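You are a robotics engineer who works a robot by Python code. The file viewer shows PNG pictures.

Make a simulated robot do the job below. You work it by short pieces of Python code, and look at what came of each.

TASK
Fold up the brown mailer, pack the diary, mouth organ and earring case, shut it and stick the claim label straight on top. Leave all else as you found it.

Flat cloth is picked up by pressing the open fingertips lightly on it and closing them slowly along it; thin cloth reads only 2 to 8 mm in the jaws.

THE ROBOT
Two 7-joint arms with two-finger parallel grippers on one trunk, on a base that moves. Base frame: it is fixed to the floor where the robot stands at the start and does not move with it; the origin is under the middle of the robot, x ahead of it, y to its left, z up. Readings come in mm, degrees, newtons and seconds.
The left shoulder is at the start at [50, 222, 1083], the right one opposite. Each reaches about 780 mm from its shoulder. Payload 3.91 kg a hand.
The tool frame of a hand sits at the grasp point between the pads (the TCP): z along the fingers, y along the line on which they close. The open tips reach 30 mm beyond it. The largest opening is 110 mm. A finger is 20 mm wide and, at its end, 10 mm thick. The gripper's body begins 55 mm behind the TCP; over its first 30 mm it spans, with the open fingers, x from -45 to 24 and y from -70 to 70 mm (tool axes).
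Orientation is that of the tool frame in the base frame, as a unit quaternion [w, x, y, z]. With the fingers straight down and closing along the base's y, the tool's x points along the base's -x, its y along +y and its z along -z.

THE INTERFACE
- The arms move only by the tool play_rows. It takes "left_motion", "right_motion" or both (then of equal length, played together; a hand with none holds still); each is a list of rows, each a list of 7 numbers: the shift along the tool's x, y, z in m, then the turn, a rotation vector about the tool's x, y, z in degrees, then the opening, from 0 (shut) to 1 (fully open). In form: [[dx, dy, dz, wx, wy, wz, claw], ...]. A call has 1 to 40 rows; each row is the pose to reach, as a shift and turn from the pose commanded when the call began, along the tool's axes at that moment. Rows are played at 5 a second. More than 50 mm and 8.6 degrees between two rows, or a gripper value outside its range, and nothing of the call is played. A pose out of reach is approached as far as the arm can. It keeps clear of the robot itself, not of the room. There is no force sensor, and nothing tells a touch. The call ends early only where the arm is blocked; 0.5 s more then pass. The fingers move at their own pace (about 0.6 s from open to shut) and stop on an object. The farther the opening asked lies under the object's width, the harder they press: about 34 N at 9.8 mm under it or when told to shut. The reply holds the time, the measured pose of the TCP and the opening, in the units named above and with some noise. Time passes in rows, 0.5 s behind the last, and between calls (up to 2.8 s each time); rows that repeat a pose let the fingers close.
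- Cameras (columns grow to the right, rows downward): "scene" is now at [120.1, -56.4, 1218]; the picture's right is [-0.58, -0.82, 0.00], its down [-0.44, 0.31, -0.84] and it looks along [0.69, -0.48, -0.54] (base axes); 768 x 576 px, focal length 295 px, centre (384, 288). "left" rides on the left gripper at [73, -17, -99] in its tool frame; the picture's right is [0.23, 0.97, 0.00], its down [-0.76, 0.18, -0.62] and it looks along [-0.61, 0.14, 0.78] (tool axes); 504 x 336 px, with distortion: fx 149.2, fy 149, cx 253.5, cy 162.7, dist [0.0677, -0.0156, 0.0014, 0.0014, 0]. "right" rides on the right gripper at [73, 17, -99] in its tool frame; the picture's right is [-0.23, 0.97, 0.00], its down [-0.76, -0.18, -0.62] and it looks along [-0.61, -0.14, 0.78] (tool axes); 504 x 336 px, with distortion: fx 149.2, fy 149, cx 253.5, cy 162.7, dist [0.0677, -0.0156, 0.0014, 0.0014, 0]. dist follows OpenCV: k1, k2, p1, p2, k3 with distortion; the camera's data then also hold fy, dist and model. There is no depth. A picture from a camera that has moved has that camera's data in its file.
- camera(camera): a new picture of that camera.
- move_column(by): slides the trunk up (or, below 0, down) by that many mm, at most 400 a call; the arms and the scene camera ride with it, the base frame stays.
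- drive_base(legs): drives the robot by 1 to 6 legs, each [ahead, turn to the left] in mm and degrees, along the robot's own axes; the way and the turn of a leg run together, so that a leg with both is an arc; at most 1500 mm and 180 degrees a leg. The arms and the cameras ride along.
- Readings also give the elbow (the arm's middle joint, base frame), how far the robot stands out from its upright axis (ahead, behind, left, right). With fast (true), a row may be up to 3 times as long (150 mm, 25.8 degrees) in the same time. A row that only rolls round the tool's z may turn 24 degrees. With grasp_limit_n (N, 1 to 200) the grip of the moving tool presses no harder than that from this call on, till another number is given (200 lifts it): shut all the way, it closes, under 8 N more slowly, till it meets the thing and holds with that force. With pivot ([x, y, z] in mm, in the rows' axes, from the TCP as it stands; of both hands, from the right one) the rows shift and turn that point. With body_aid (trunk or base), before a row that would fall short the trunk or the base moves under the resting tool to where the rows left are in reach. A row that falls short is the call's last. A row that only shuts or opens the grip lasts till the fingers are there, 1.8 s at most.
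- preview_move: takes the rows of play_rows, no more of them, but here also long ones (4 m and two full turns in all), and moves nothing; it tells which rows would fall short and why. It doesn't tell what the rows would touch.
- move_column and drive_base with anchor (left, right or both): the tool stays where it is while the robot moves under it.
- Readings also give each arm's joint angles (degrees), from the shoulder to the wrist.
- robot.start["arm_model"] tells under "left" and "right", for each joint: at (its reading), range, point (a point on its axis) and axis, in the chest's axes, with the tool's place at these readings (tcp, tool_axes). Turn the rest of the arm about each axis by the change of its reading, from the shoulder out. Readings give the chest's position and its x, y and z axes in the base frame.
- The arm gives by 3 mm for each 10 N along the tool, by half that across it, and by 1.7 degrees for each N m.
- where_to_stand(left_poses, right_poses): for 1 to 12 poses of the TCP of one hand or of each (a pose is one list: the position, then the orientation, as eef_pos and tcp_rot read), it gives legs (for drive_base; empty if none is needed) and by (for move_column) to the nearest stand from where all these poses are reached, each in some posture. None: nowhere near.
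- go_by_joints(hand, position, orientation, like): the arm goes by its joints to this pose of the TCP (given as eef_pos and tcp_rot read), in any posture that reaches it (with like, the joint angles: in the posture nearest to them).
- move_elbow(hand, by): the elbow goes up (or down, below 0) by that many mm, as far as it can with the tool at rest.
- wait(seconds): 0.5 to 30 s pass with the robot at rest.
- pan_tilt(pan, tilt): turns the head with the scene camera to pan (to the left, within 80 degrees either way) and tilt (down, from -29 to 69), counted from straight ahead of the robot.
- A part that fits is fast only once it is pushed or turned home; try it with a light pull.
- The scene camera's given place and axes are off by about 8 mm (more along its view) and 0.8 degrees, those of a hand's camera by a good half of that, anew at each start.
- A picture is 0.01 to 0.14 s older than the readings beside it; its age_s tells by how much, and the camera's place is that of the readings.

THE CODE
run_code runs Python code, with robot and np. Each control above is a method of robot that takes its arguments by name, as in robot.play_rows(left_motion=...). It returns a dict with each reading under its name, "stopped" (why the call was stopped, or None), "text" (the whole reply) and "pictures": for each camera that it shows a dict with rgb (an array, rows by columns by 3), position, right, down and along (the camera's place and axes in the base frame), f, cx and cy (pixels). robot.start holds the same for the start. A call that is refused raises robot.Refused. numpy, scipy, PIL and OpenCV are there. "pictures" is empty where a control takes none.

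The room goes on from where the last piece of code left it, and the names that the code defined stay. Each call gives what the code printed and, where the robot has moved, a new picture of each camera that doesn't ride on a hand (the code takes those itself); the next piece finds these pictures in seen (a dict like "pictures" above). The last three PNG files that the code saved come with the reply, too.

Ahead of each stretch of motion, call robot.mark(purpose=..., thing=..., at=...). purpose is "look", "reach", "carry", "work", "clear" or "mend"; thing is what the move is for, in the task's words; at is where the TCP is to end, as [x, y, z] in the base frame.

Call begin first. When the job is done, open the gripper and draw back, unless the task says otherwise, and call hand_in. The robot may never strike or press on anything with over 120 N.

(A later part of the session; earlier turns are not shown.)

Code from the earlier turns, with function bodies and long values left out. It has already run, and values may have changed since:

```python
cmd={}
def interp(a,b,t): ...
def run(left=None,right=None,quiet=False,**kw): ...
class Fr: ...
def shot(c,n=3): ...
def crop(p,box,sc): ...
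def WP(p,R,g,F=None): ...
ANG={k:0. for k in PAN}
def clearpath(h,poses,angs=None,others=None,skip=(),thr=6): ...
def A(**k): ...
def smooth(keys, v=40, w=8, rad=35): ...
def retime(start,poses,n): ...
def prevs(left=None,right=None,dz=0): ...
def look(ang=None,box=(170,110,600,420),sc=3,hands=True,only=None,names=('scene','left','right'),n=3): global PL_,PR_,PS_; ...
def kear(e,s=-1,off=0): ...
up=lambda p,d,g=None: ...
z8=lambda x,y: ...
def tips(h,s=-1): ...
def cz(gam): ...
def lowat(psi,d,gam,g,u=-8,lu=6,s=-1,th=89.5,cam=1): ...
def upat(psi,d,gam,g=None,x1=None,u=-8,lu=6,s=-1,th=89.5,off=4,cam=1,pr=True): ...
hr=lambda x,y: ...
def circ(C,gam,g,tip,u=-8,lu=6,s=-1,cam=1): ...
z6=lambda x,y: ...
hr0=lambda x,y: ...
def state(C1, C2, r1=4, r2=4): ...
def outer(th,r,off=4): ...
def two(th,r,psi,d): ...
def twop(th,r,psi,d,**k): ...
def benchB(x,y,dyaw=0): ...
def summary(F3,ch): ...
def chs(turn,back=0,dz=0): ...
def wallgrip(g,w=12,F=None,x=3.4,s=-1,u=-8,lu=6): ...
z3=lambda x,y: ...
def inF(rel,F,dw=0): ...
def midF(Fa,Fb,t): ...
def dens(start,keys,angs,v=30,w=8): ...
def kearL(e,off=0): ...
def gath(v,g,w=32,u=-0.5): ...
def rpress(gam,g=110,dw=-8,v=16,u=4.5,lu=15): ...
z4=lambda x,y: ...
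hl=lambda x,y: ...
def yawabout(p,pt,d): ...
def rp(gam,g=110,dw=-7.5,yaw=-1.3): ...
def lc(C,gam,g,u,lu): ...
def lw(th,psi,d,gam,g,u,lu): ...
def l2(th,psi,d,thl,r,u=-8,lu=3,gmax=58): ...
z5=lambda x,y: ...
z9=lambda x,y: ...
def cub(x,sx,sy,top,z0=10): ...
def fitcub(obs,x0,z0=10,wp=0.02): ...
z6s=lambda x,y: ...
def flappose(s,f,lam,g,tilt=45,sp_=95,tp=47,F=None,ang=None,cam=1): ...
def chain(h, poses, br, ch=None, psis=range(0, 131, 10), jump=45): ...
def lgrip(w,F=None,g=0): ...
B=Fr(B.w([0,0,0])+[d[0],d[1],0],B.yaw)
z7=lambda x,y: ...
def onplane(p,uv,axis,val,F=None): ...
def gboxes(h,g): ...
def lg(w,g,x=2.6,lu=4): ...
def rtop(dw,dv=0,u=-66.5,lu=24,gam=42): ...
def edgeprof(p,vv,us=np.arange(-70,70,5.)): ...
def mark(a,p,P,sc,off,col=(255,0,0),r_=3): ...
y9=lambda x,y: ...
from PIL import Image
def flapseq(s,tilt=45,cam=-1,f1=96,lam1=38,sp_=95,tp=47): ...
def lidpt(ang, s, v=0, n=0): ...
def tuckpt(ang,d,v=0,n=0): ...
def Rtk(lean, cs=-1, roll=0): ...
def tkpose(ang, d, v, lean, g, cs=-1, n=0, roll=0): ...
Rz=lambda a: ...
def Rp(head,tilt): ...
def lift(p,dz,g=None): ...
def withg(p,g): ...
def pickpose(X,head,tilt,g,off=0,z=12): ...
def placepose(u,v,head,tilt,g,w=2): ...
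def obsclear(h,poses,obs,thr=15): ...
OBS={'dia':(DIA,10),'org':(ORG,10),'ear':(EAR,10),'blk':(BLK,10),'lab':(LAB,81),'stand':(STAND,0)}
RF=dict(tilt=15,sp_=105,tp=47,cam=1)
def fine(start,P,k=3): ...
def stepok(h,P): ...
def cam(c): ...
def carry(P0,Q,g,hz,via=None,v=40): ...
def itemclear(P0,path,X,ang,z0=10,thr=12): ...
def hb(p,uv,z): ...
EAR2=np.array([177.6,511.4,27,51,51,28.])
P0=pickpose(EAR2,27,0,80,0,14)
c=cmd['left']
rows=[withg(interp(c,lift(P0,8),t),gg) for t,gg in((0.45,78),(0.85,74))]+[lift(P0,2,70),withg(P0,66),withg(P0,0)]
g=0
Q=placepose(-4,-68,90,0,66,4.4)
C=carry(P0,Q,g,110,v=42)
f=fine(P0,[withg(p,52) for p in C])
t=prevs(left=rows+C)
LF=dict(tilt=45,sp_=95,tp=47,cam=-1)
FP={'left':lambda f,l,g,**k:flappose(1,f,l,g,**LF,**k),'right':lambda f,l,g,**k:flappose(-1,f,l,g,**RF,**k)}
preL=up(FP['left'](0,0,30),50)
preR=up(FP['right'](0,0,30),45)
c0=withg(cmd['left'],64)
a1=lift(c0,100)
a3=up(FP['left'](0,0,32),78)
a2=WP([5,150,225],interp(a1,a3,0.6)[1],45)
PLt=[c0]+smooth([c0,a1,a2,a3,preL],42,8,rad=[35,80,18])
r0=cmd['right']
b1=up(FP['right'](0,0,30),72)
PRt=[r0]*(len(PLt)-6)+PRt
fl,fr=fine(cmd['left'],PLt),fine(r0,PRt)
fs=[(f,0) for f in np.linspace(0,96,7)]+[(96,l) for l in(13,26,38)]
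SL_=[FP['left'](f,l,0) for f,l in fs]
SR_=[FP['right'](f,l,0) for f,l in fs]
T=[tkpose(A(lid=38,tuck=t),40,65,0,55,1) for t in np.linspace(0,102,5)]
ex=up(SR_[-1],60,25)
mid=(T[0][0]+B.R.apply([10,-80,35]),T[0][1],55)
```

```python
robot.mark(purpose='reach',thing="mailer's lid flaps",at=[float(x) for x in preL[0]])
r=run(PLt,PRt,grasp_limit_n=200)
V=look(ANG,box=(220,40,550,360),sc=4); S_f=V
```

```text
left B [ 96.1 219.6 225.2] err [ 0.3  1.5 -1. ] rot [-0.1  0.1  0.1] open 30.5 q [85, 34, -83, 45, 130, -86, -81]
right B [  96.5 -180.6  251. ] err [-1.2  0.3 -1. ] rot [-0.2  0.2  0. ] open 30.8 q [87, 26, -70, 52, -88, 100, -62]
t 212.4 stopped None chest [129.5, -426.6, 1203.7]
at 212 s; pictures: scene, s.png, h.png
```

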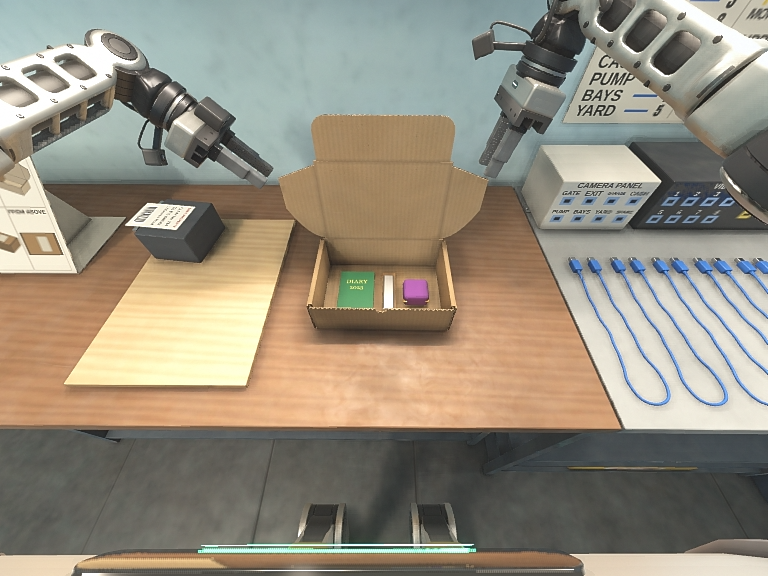

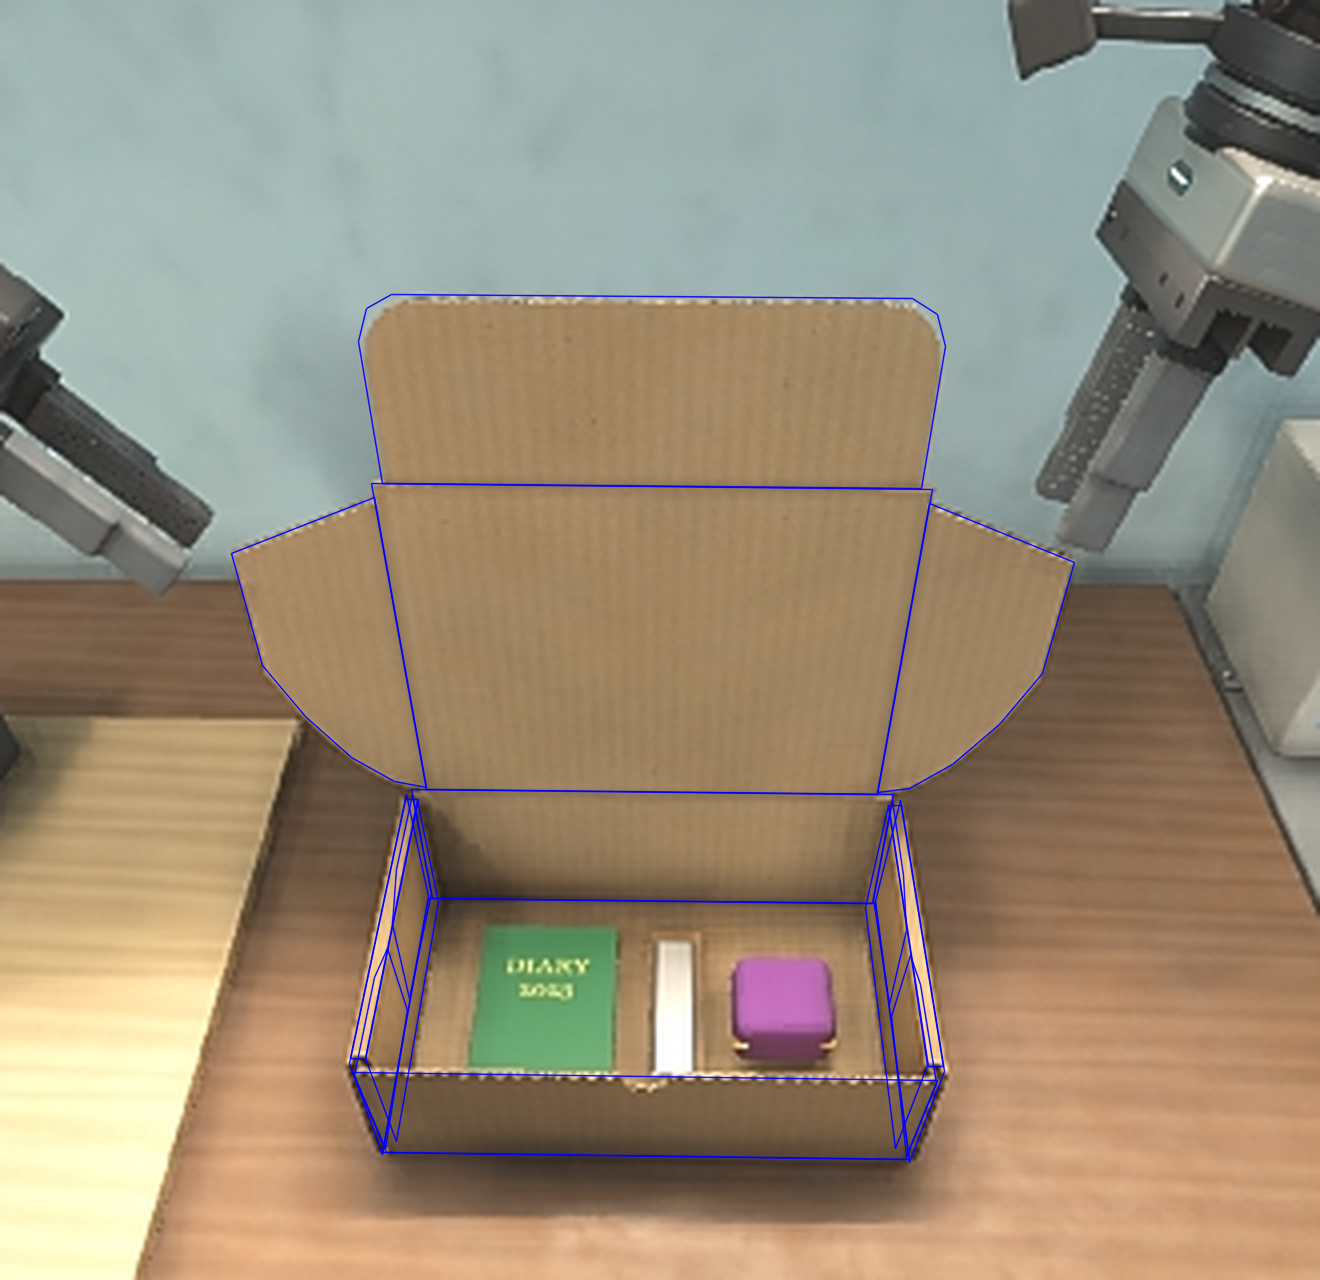

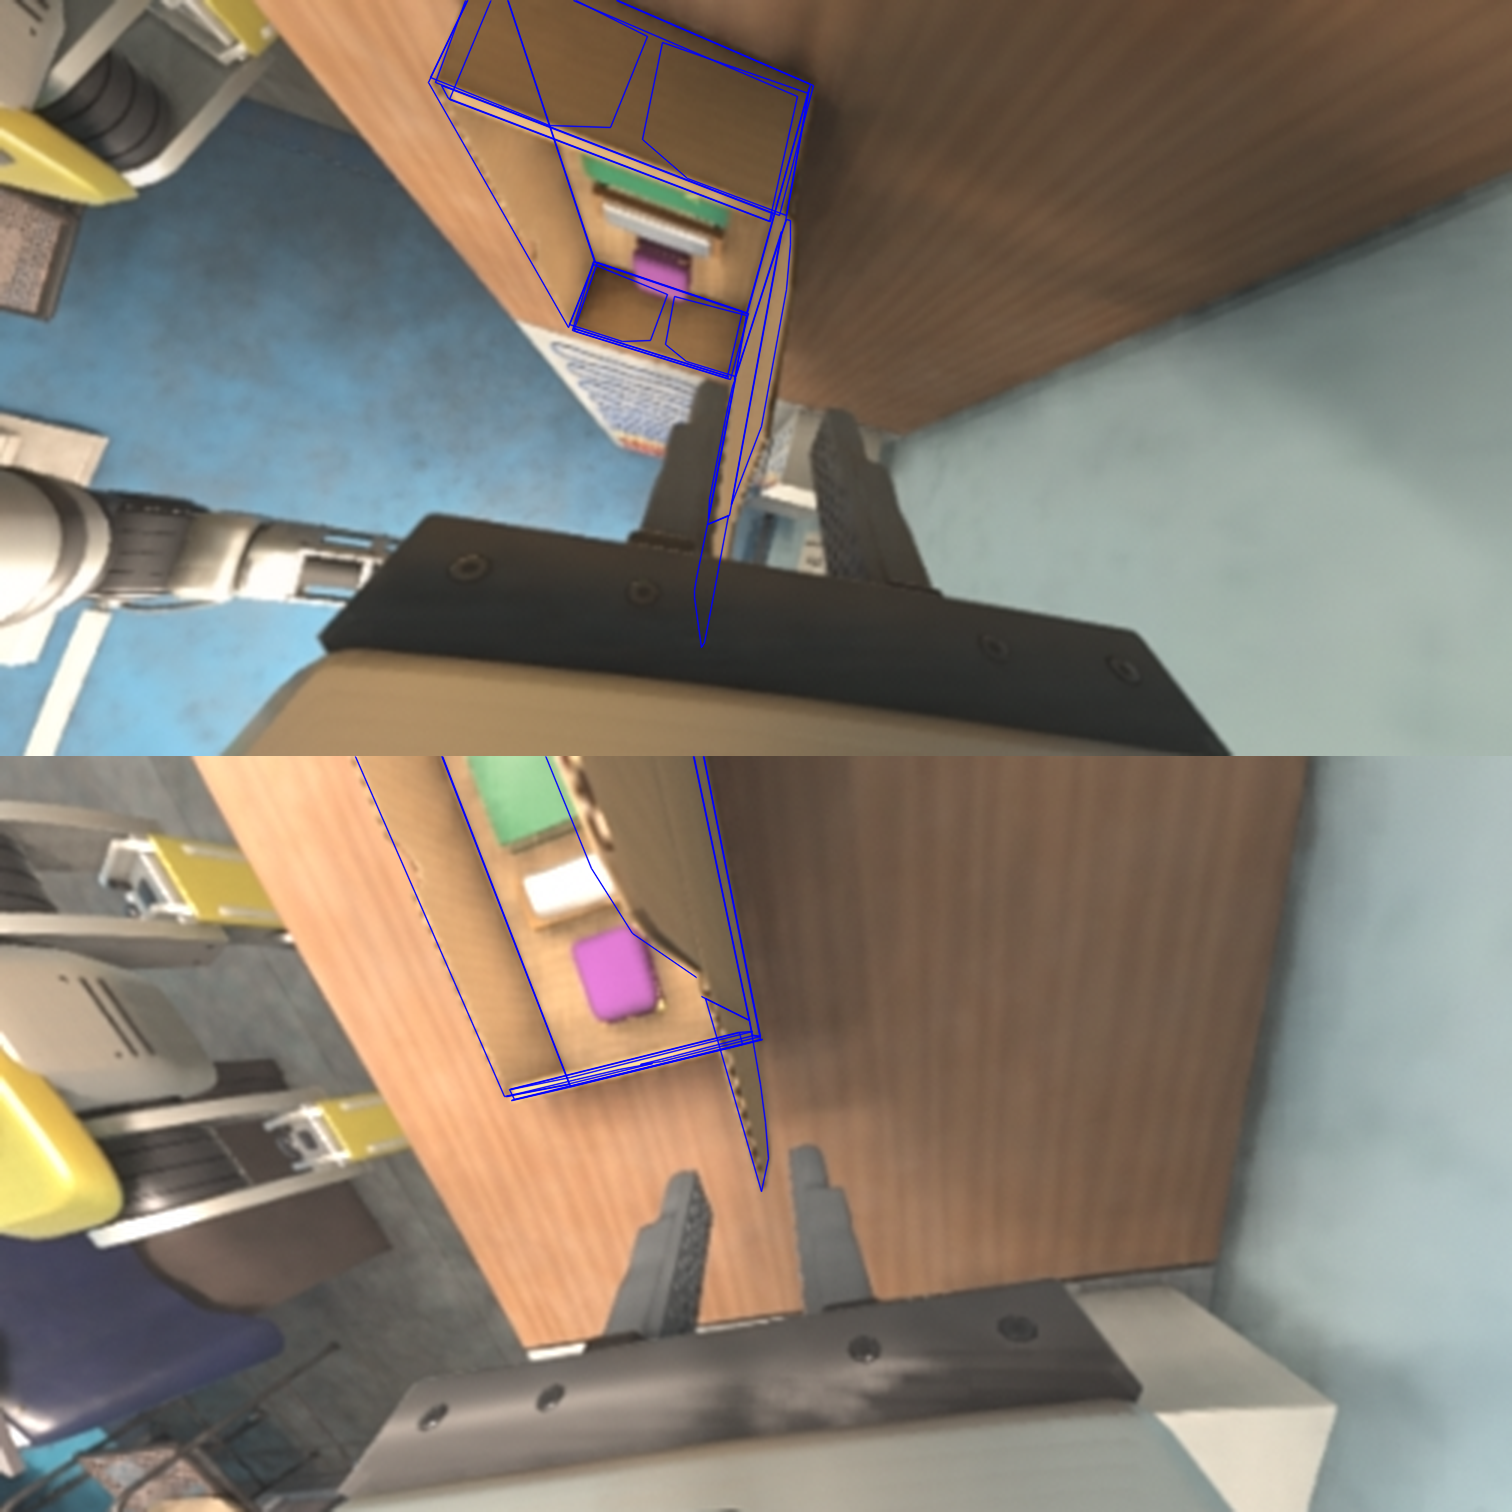

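```python
ANG['K']=85.6; B=Fr(B.w([0,0.7,0]),B.yaw)
PP={h:FP[h](0,0,0) for h in FP}
rows={h:[up(PP[h],26,26),up(PP[h],7,20),up(PP[h],0,14),withg(PP[h],0)] for h in PP}
robot.mark(purpose='reach',thing="mailer's lid flaps",at=[float(x) for x in PP['left'][0]])
r=run(rows['left'],rows['right'])
V=look(ANG,box=(220,40,550,360),sc=4)
```

```text
left B [ 95.  182.8 188.5] err [ 0.2  0.1 -2.3] rot [-0.2 -0.1  0.1] open 2.3 q [82, 32, -86, 48, 131, -79, -80]
right B [  95.9 -169.3  207.2] err [-0.2 -0.  -1.3] rot [-0.1 -0.3 -0.2] open 2.0 q [82, 27, -71, 55, -89, 95, -60]
t 214.6 stopped None chest [129.7, -426.7, 1203.5]
at 215 s; pictures: scene, s.png, h.png
```

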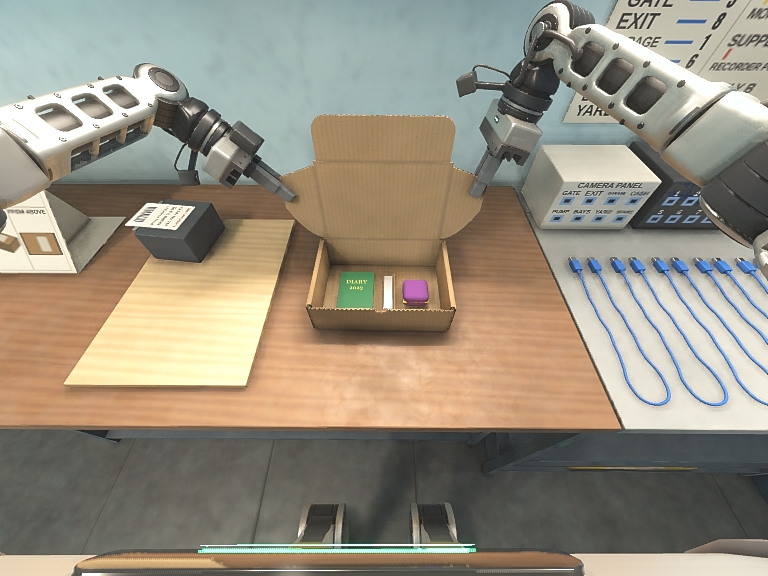

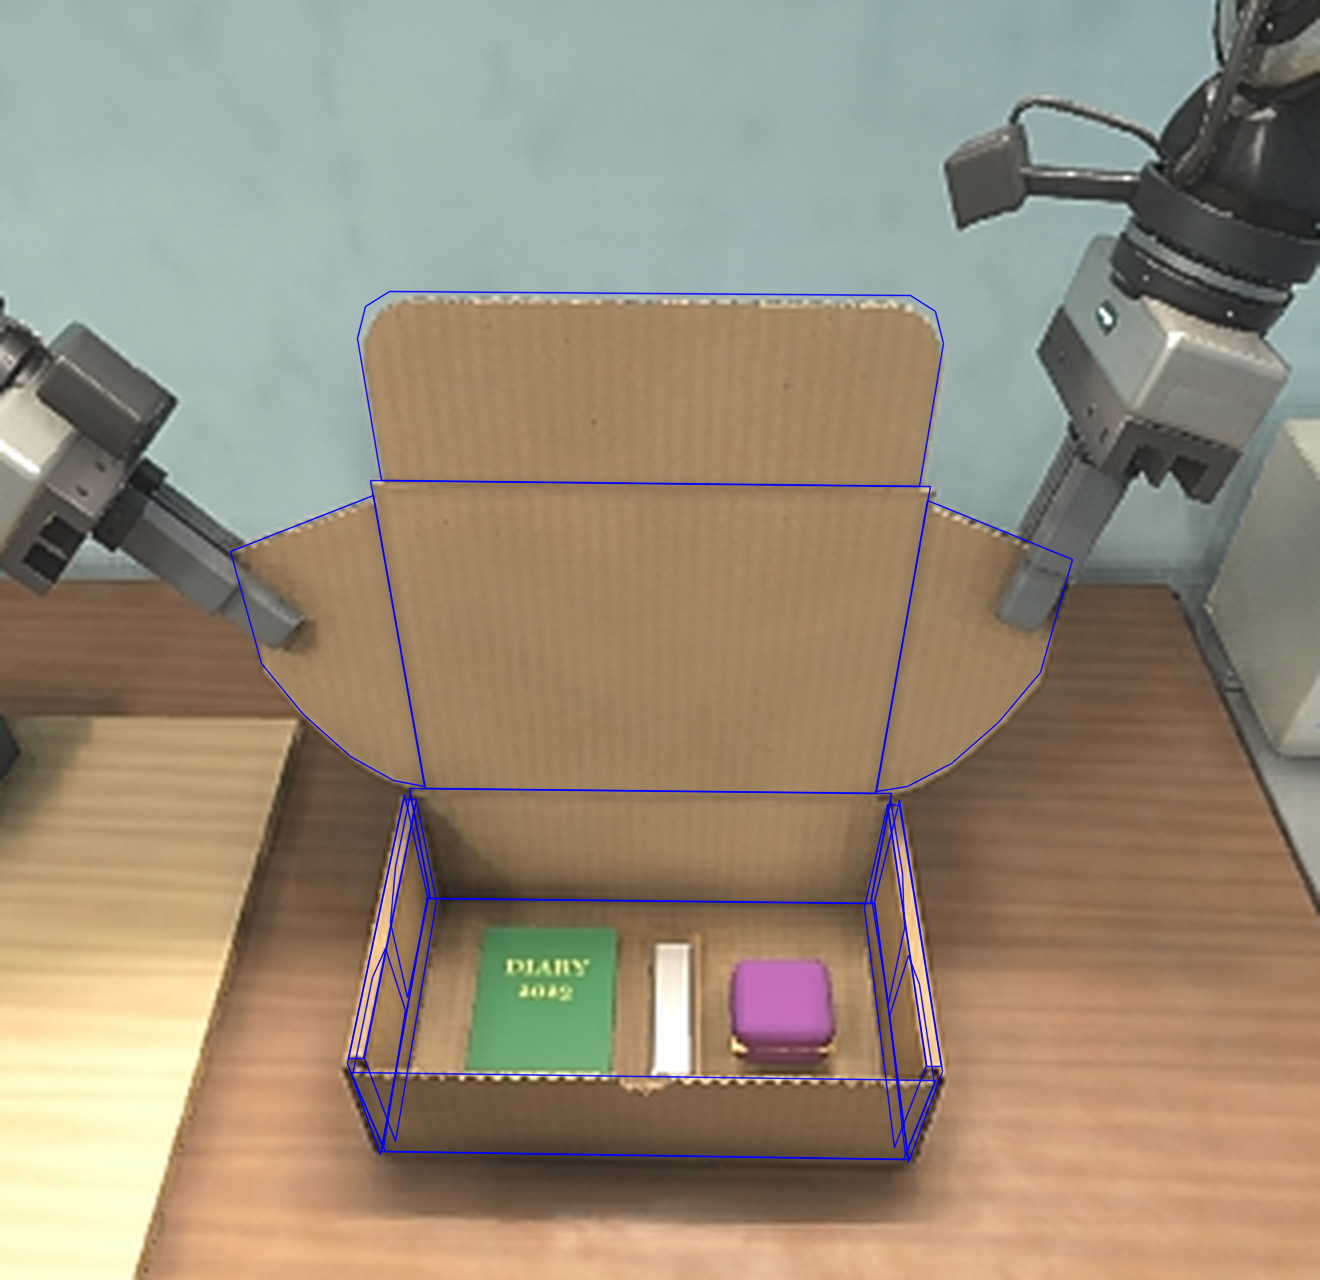

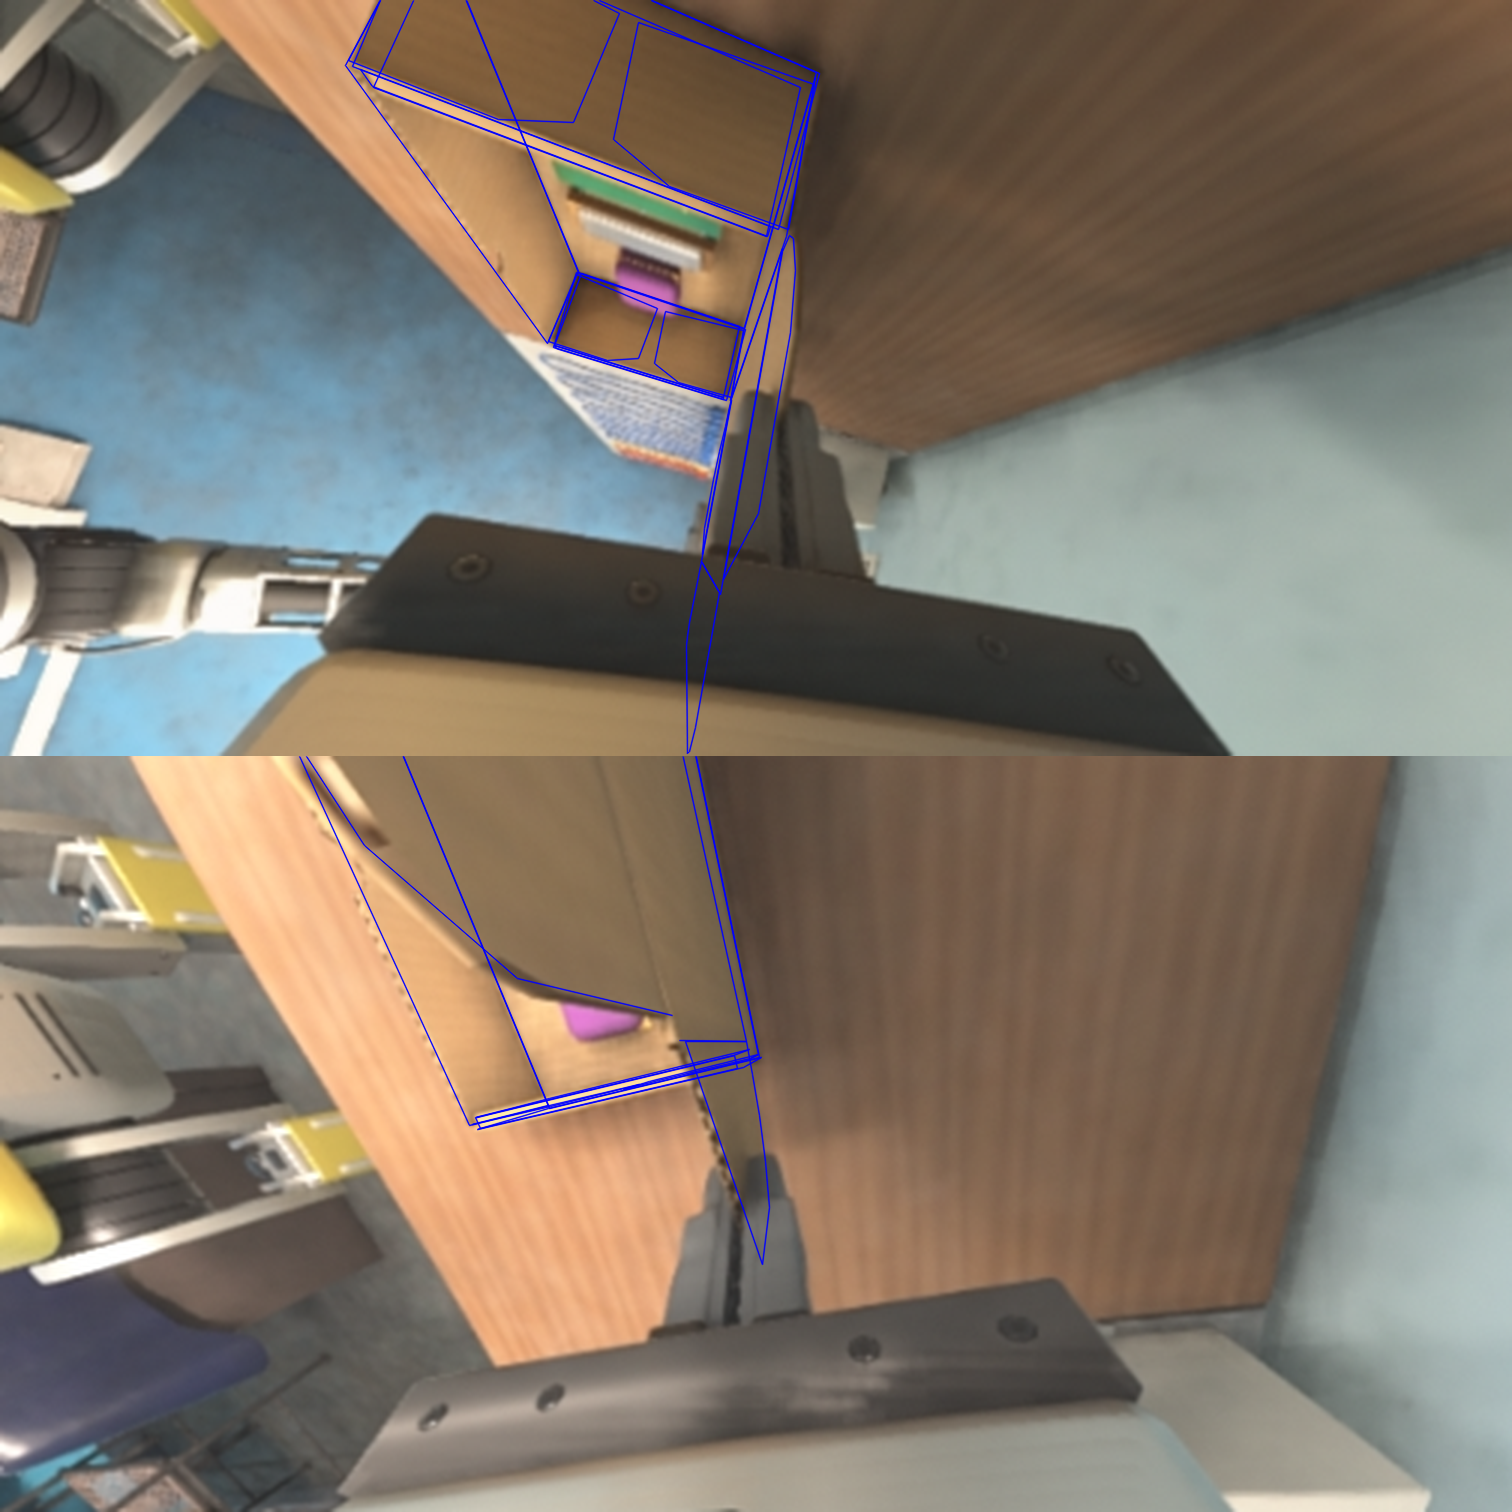

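```python
ff=np.r_[4,np.linspace(11,90,11),95]
rows={h:[FP[h](f,0,0) for f in ff] for h in FP}
print(stepok('left',rows['left']),stepok('right',rows['right']))
robot.mark(purpose='work',thing="mailer's lid flaps",at=[float(x) for x in rows['left'][-1][0]])
r=run(rows['left'],rows['right'])
ANG.update(DL=95,DR=95)
V=look(ANG,box=(220,40,550,360),sc=4)
```

```text
[9.4 7.9] [7.5 7.9]
left B [ 26.9 109.4 196.4] err [-0.1  0.8  0.4] rot [ 0.2 -0.1 -0.1] open 2.3 q [96, 32, -105, 111, 48, -76, 93]
right B [  40.5 -110.   212.2] err [-1.2 -0.3 -0.5] rot [0.2 0.1 0.1] open 2.0 q [82, 28, -75, 88, -107, 96, 62]
t 217.8 stopped None chest [129.7, -426.7, 1203.6]
at 218 s; pictures: scene, s.png, h.png
```

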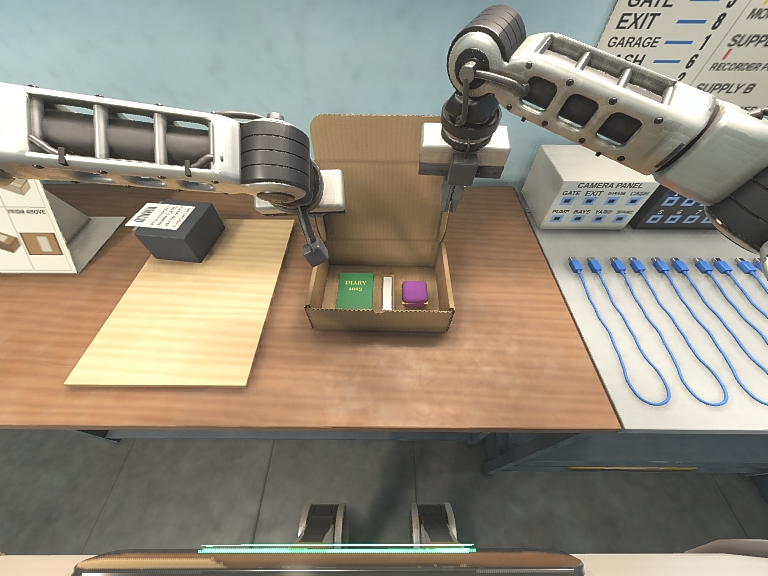

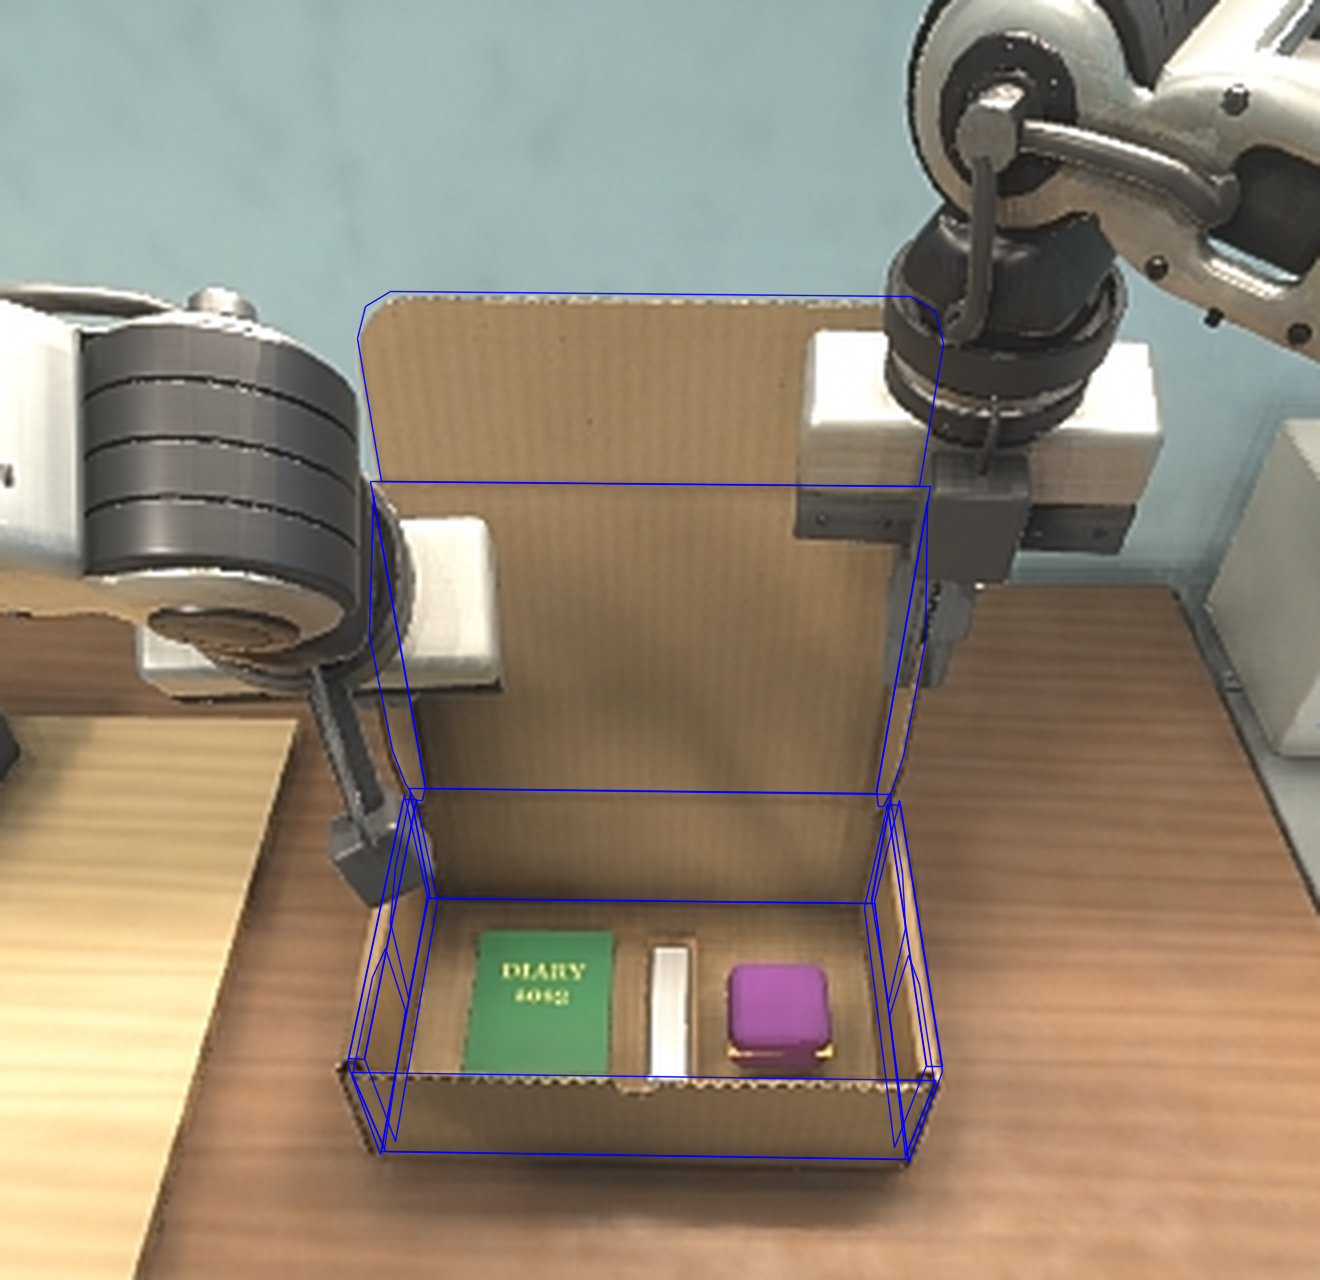

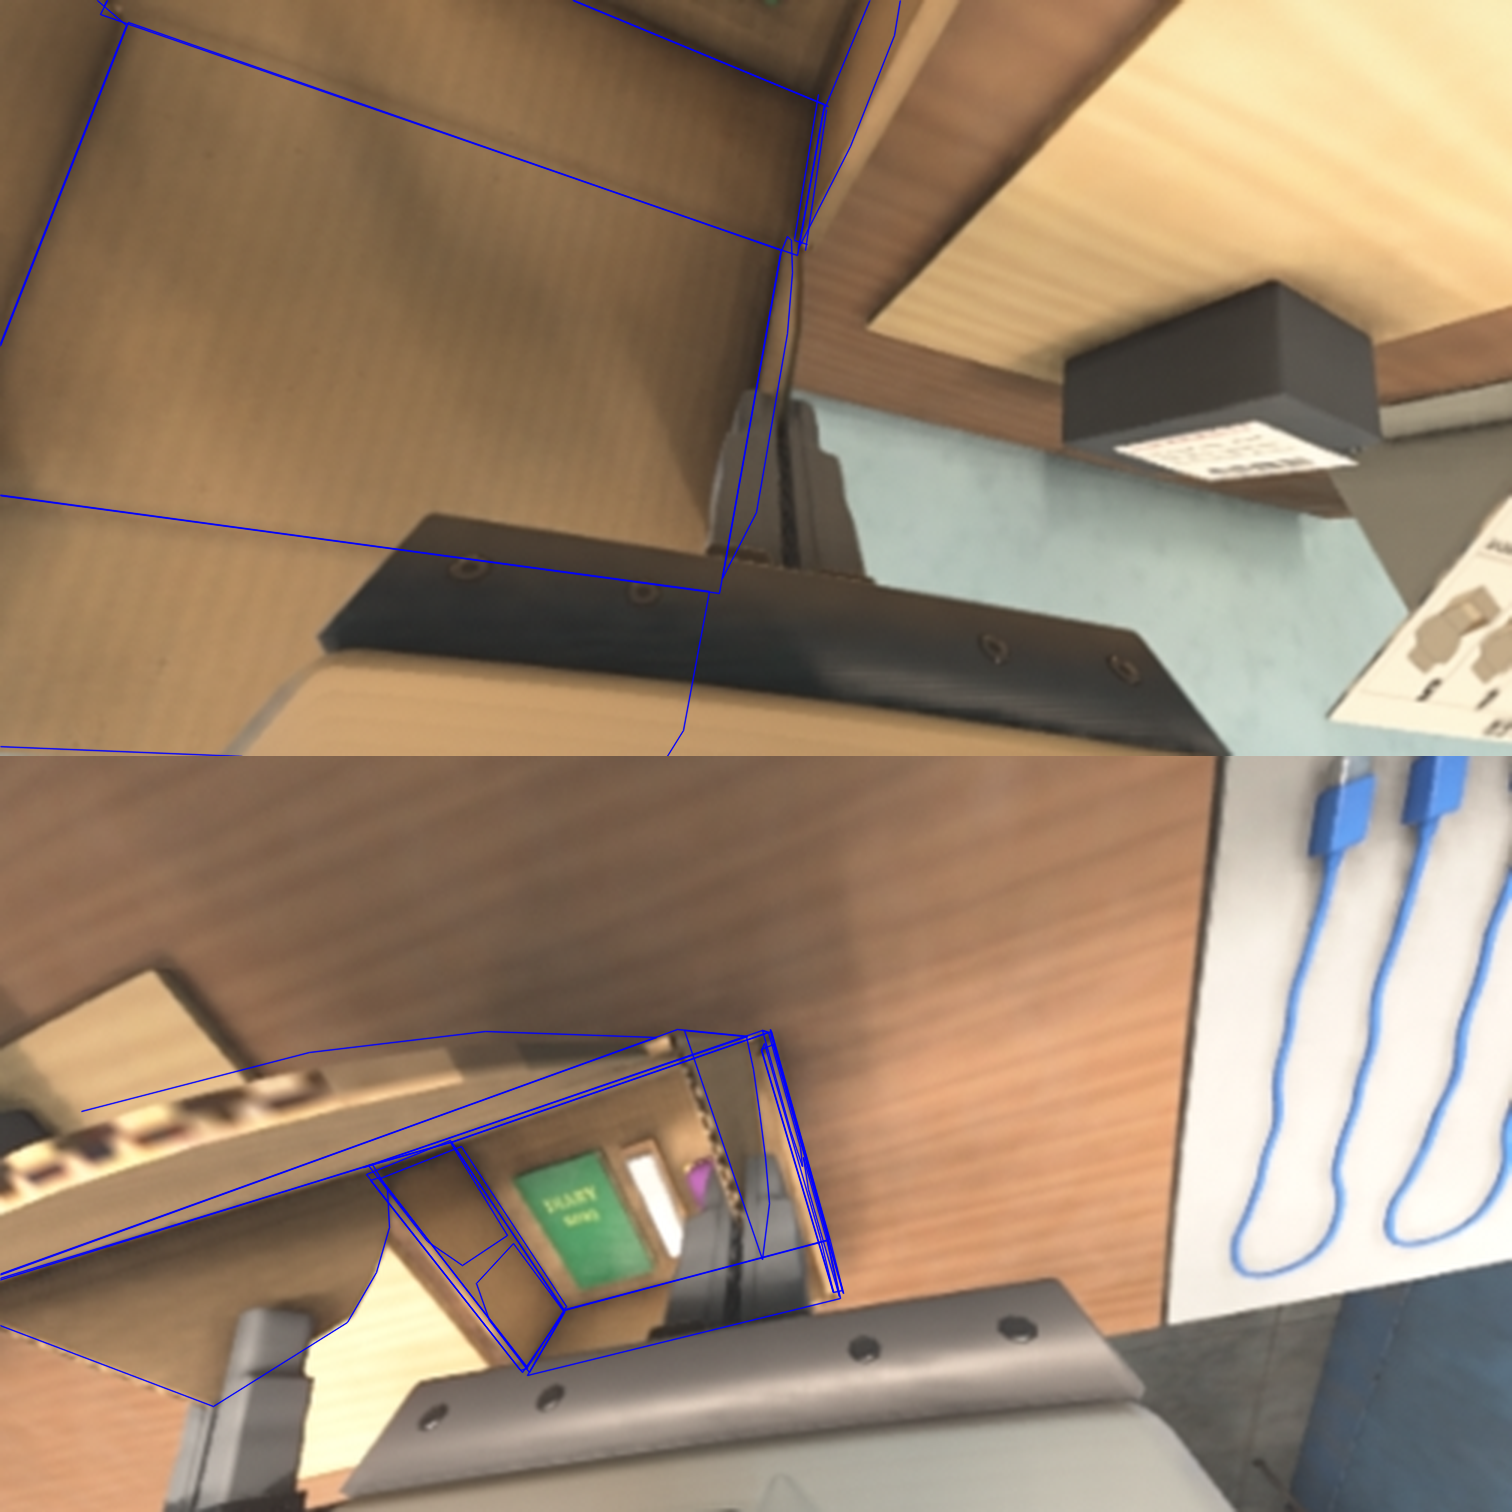

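```python
ll=[3,8,14,20,26,32,37,40]
rows={h:[lift(FP[h](95,l,0),-1.2*min(1,l/14)) for l in ll] for h in FP}
AA=[A(lid=l) for l in ll]
clearpath('left',rows['left'],AA,rows['right'],skip=('DL',),thr=25); clearpath('right',rows['right'],AA,skip=('DR',),thr=20)
t=prevs(rows['left'],rows['right']); print(t)
if 'every row' in t:
    robot.mark(purpose='work',thing="mailer's lid",at=[float(x) for x in rows['left'][-1][0]])
    r=run(rows['left'],rows['right'])
    ANG.update(lid=40)
    V=look(ANG,box=(220,100,550,380),sc=4); S_g=V
```

```text
left clear: {}
right clear: {('cam', 'tuck'): (14.5, 2)}
every row is in reach
left B [-37.5 109.8 127.9] err [-0.5  1.2 -0.8] rot [ 0.1 -0.4 -0.2] open 2.3 q [76, 26, -125, 119, -18, -102, 124]
right B [ -37.3 -109.6  151.4] err [-0.8  0.2  0.5] rot [-0.4 -0.5  0.2] open 2.0 q [69, 40, -93, 128, -164, 90, 97]
t 219.9 stopped None chest [130.1, -426.7, 1202.5]
at 220 s; pictures: scene, s.png, h.png
```

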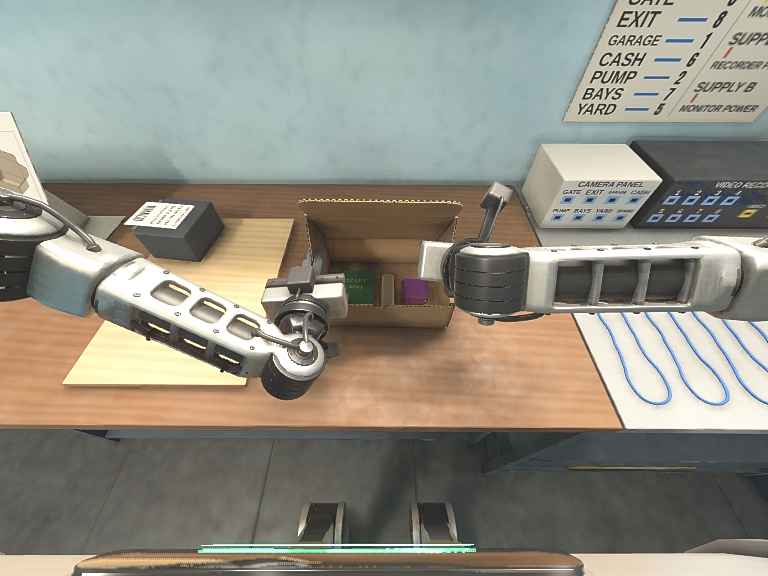

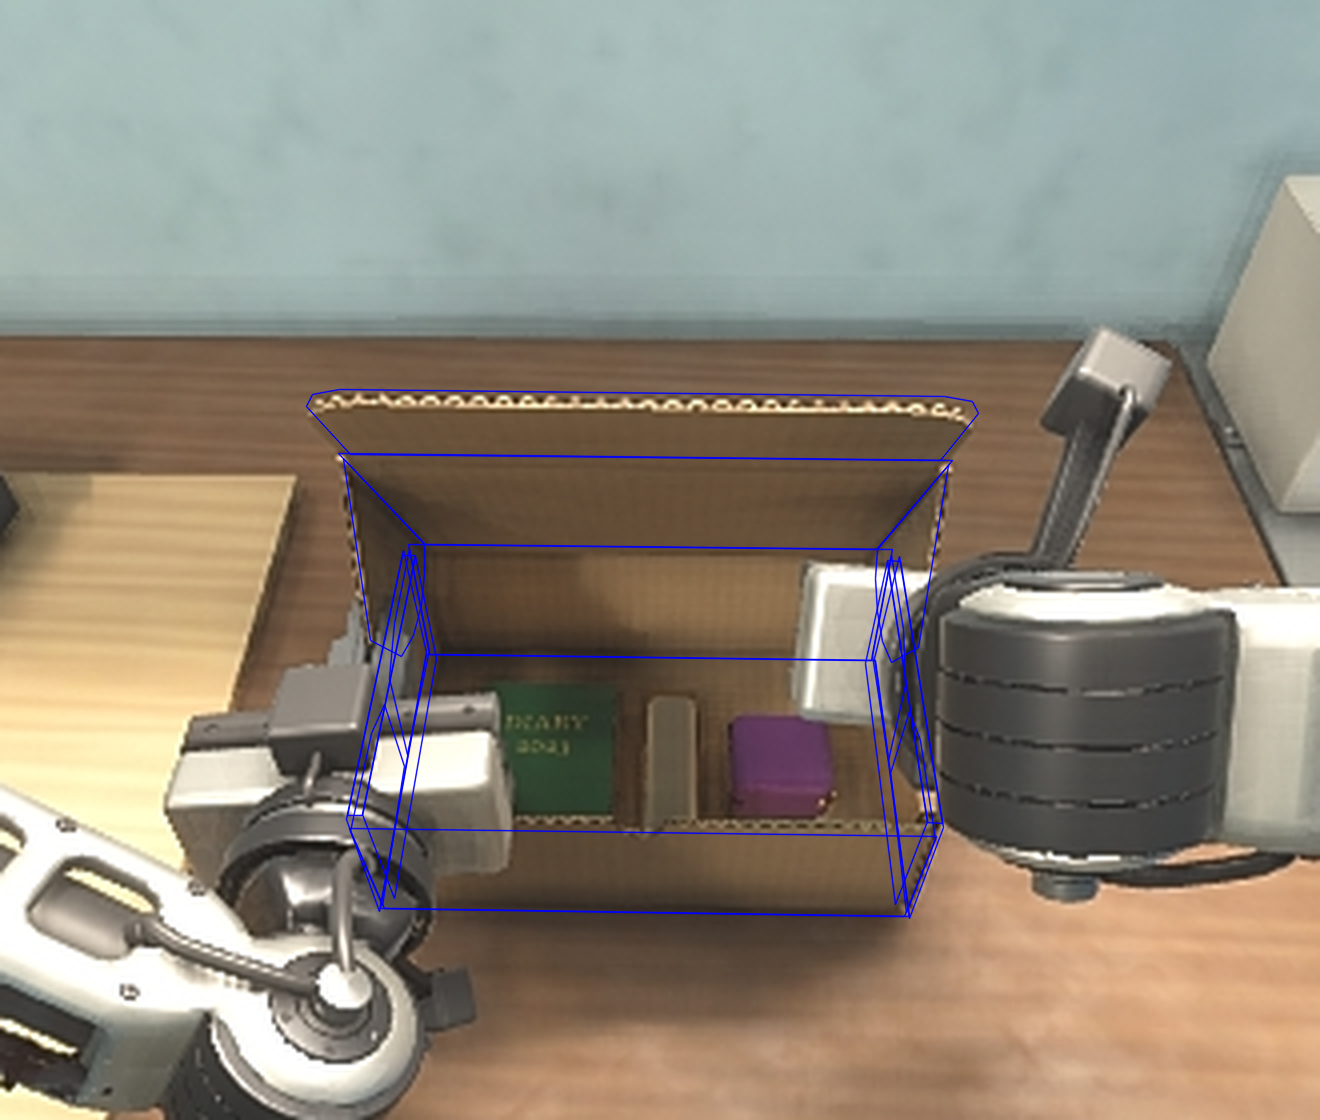

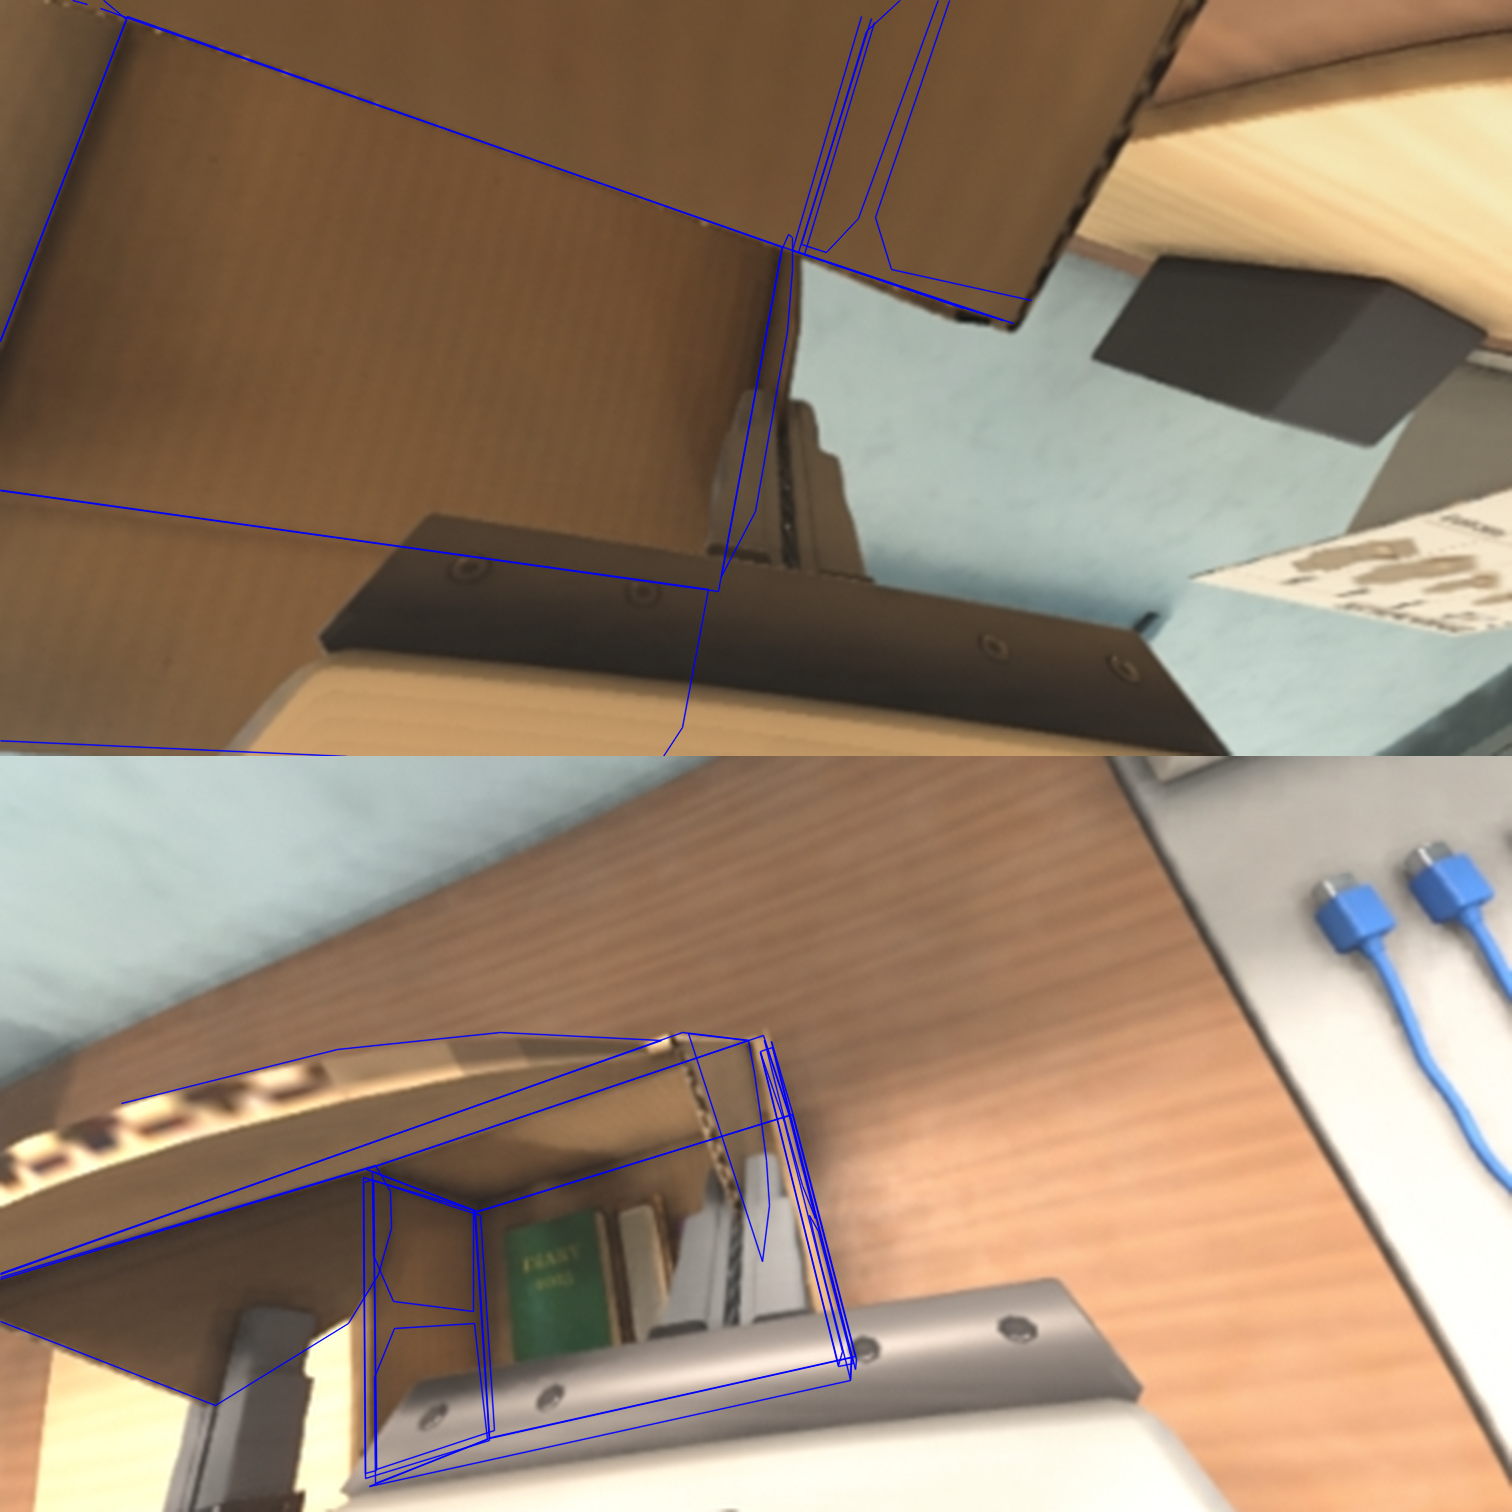

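```python
S=shot('scene',8); S_g['scene']=S
Image.fromarray(crop(S,(290,185,480,345),8)).save('z.png')
Image.fromarray(crop(S_g['right'],(100,80,300,250),7)).save('h.png')
```

```text
at 220 s; pictures: z.png, h.png
```

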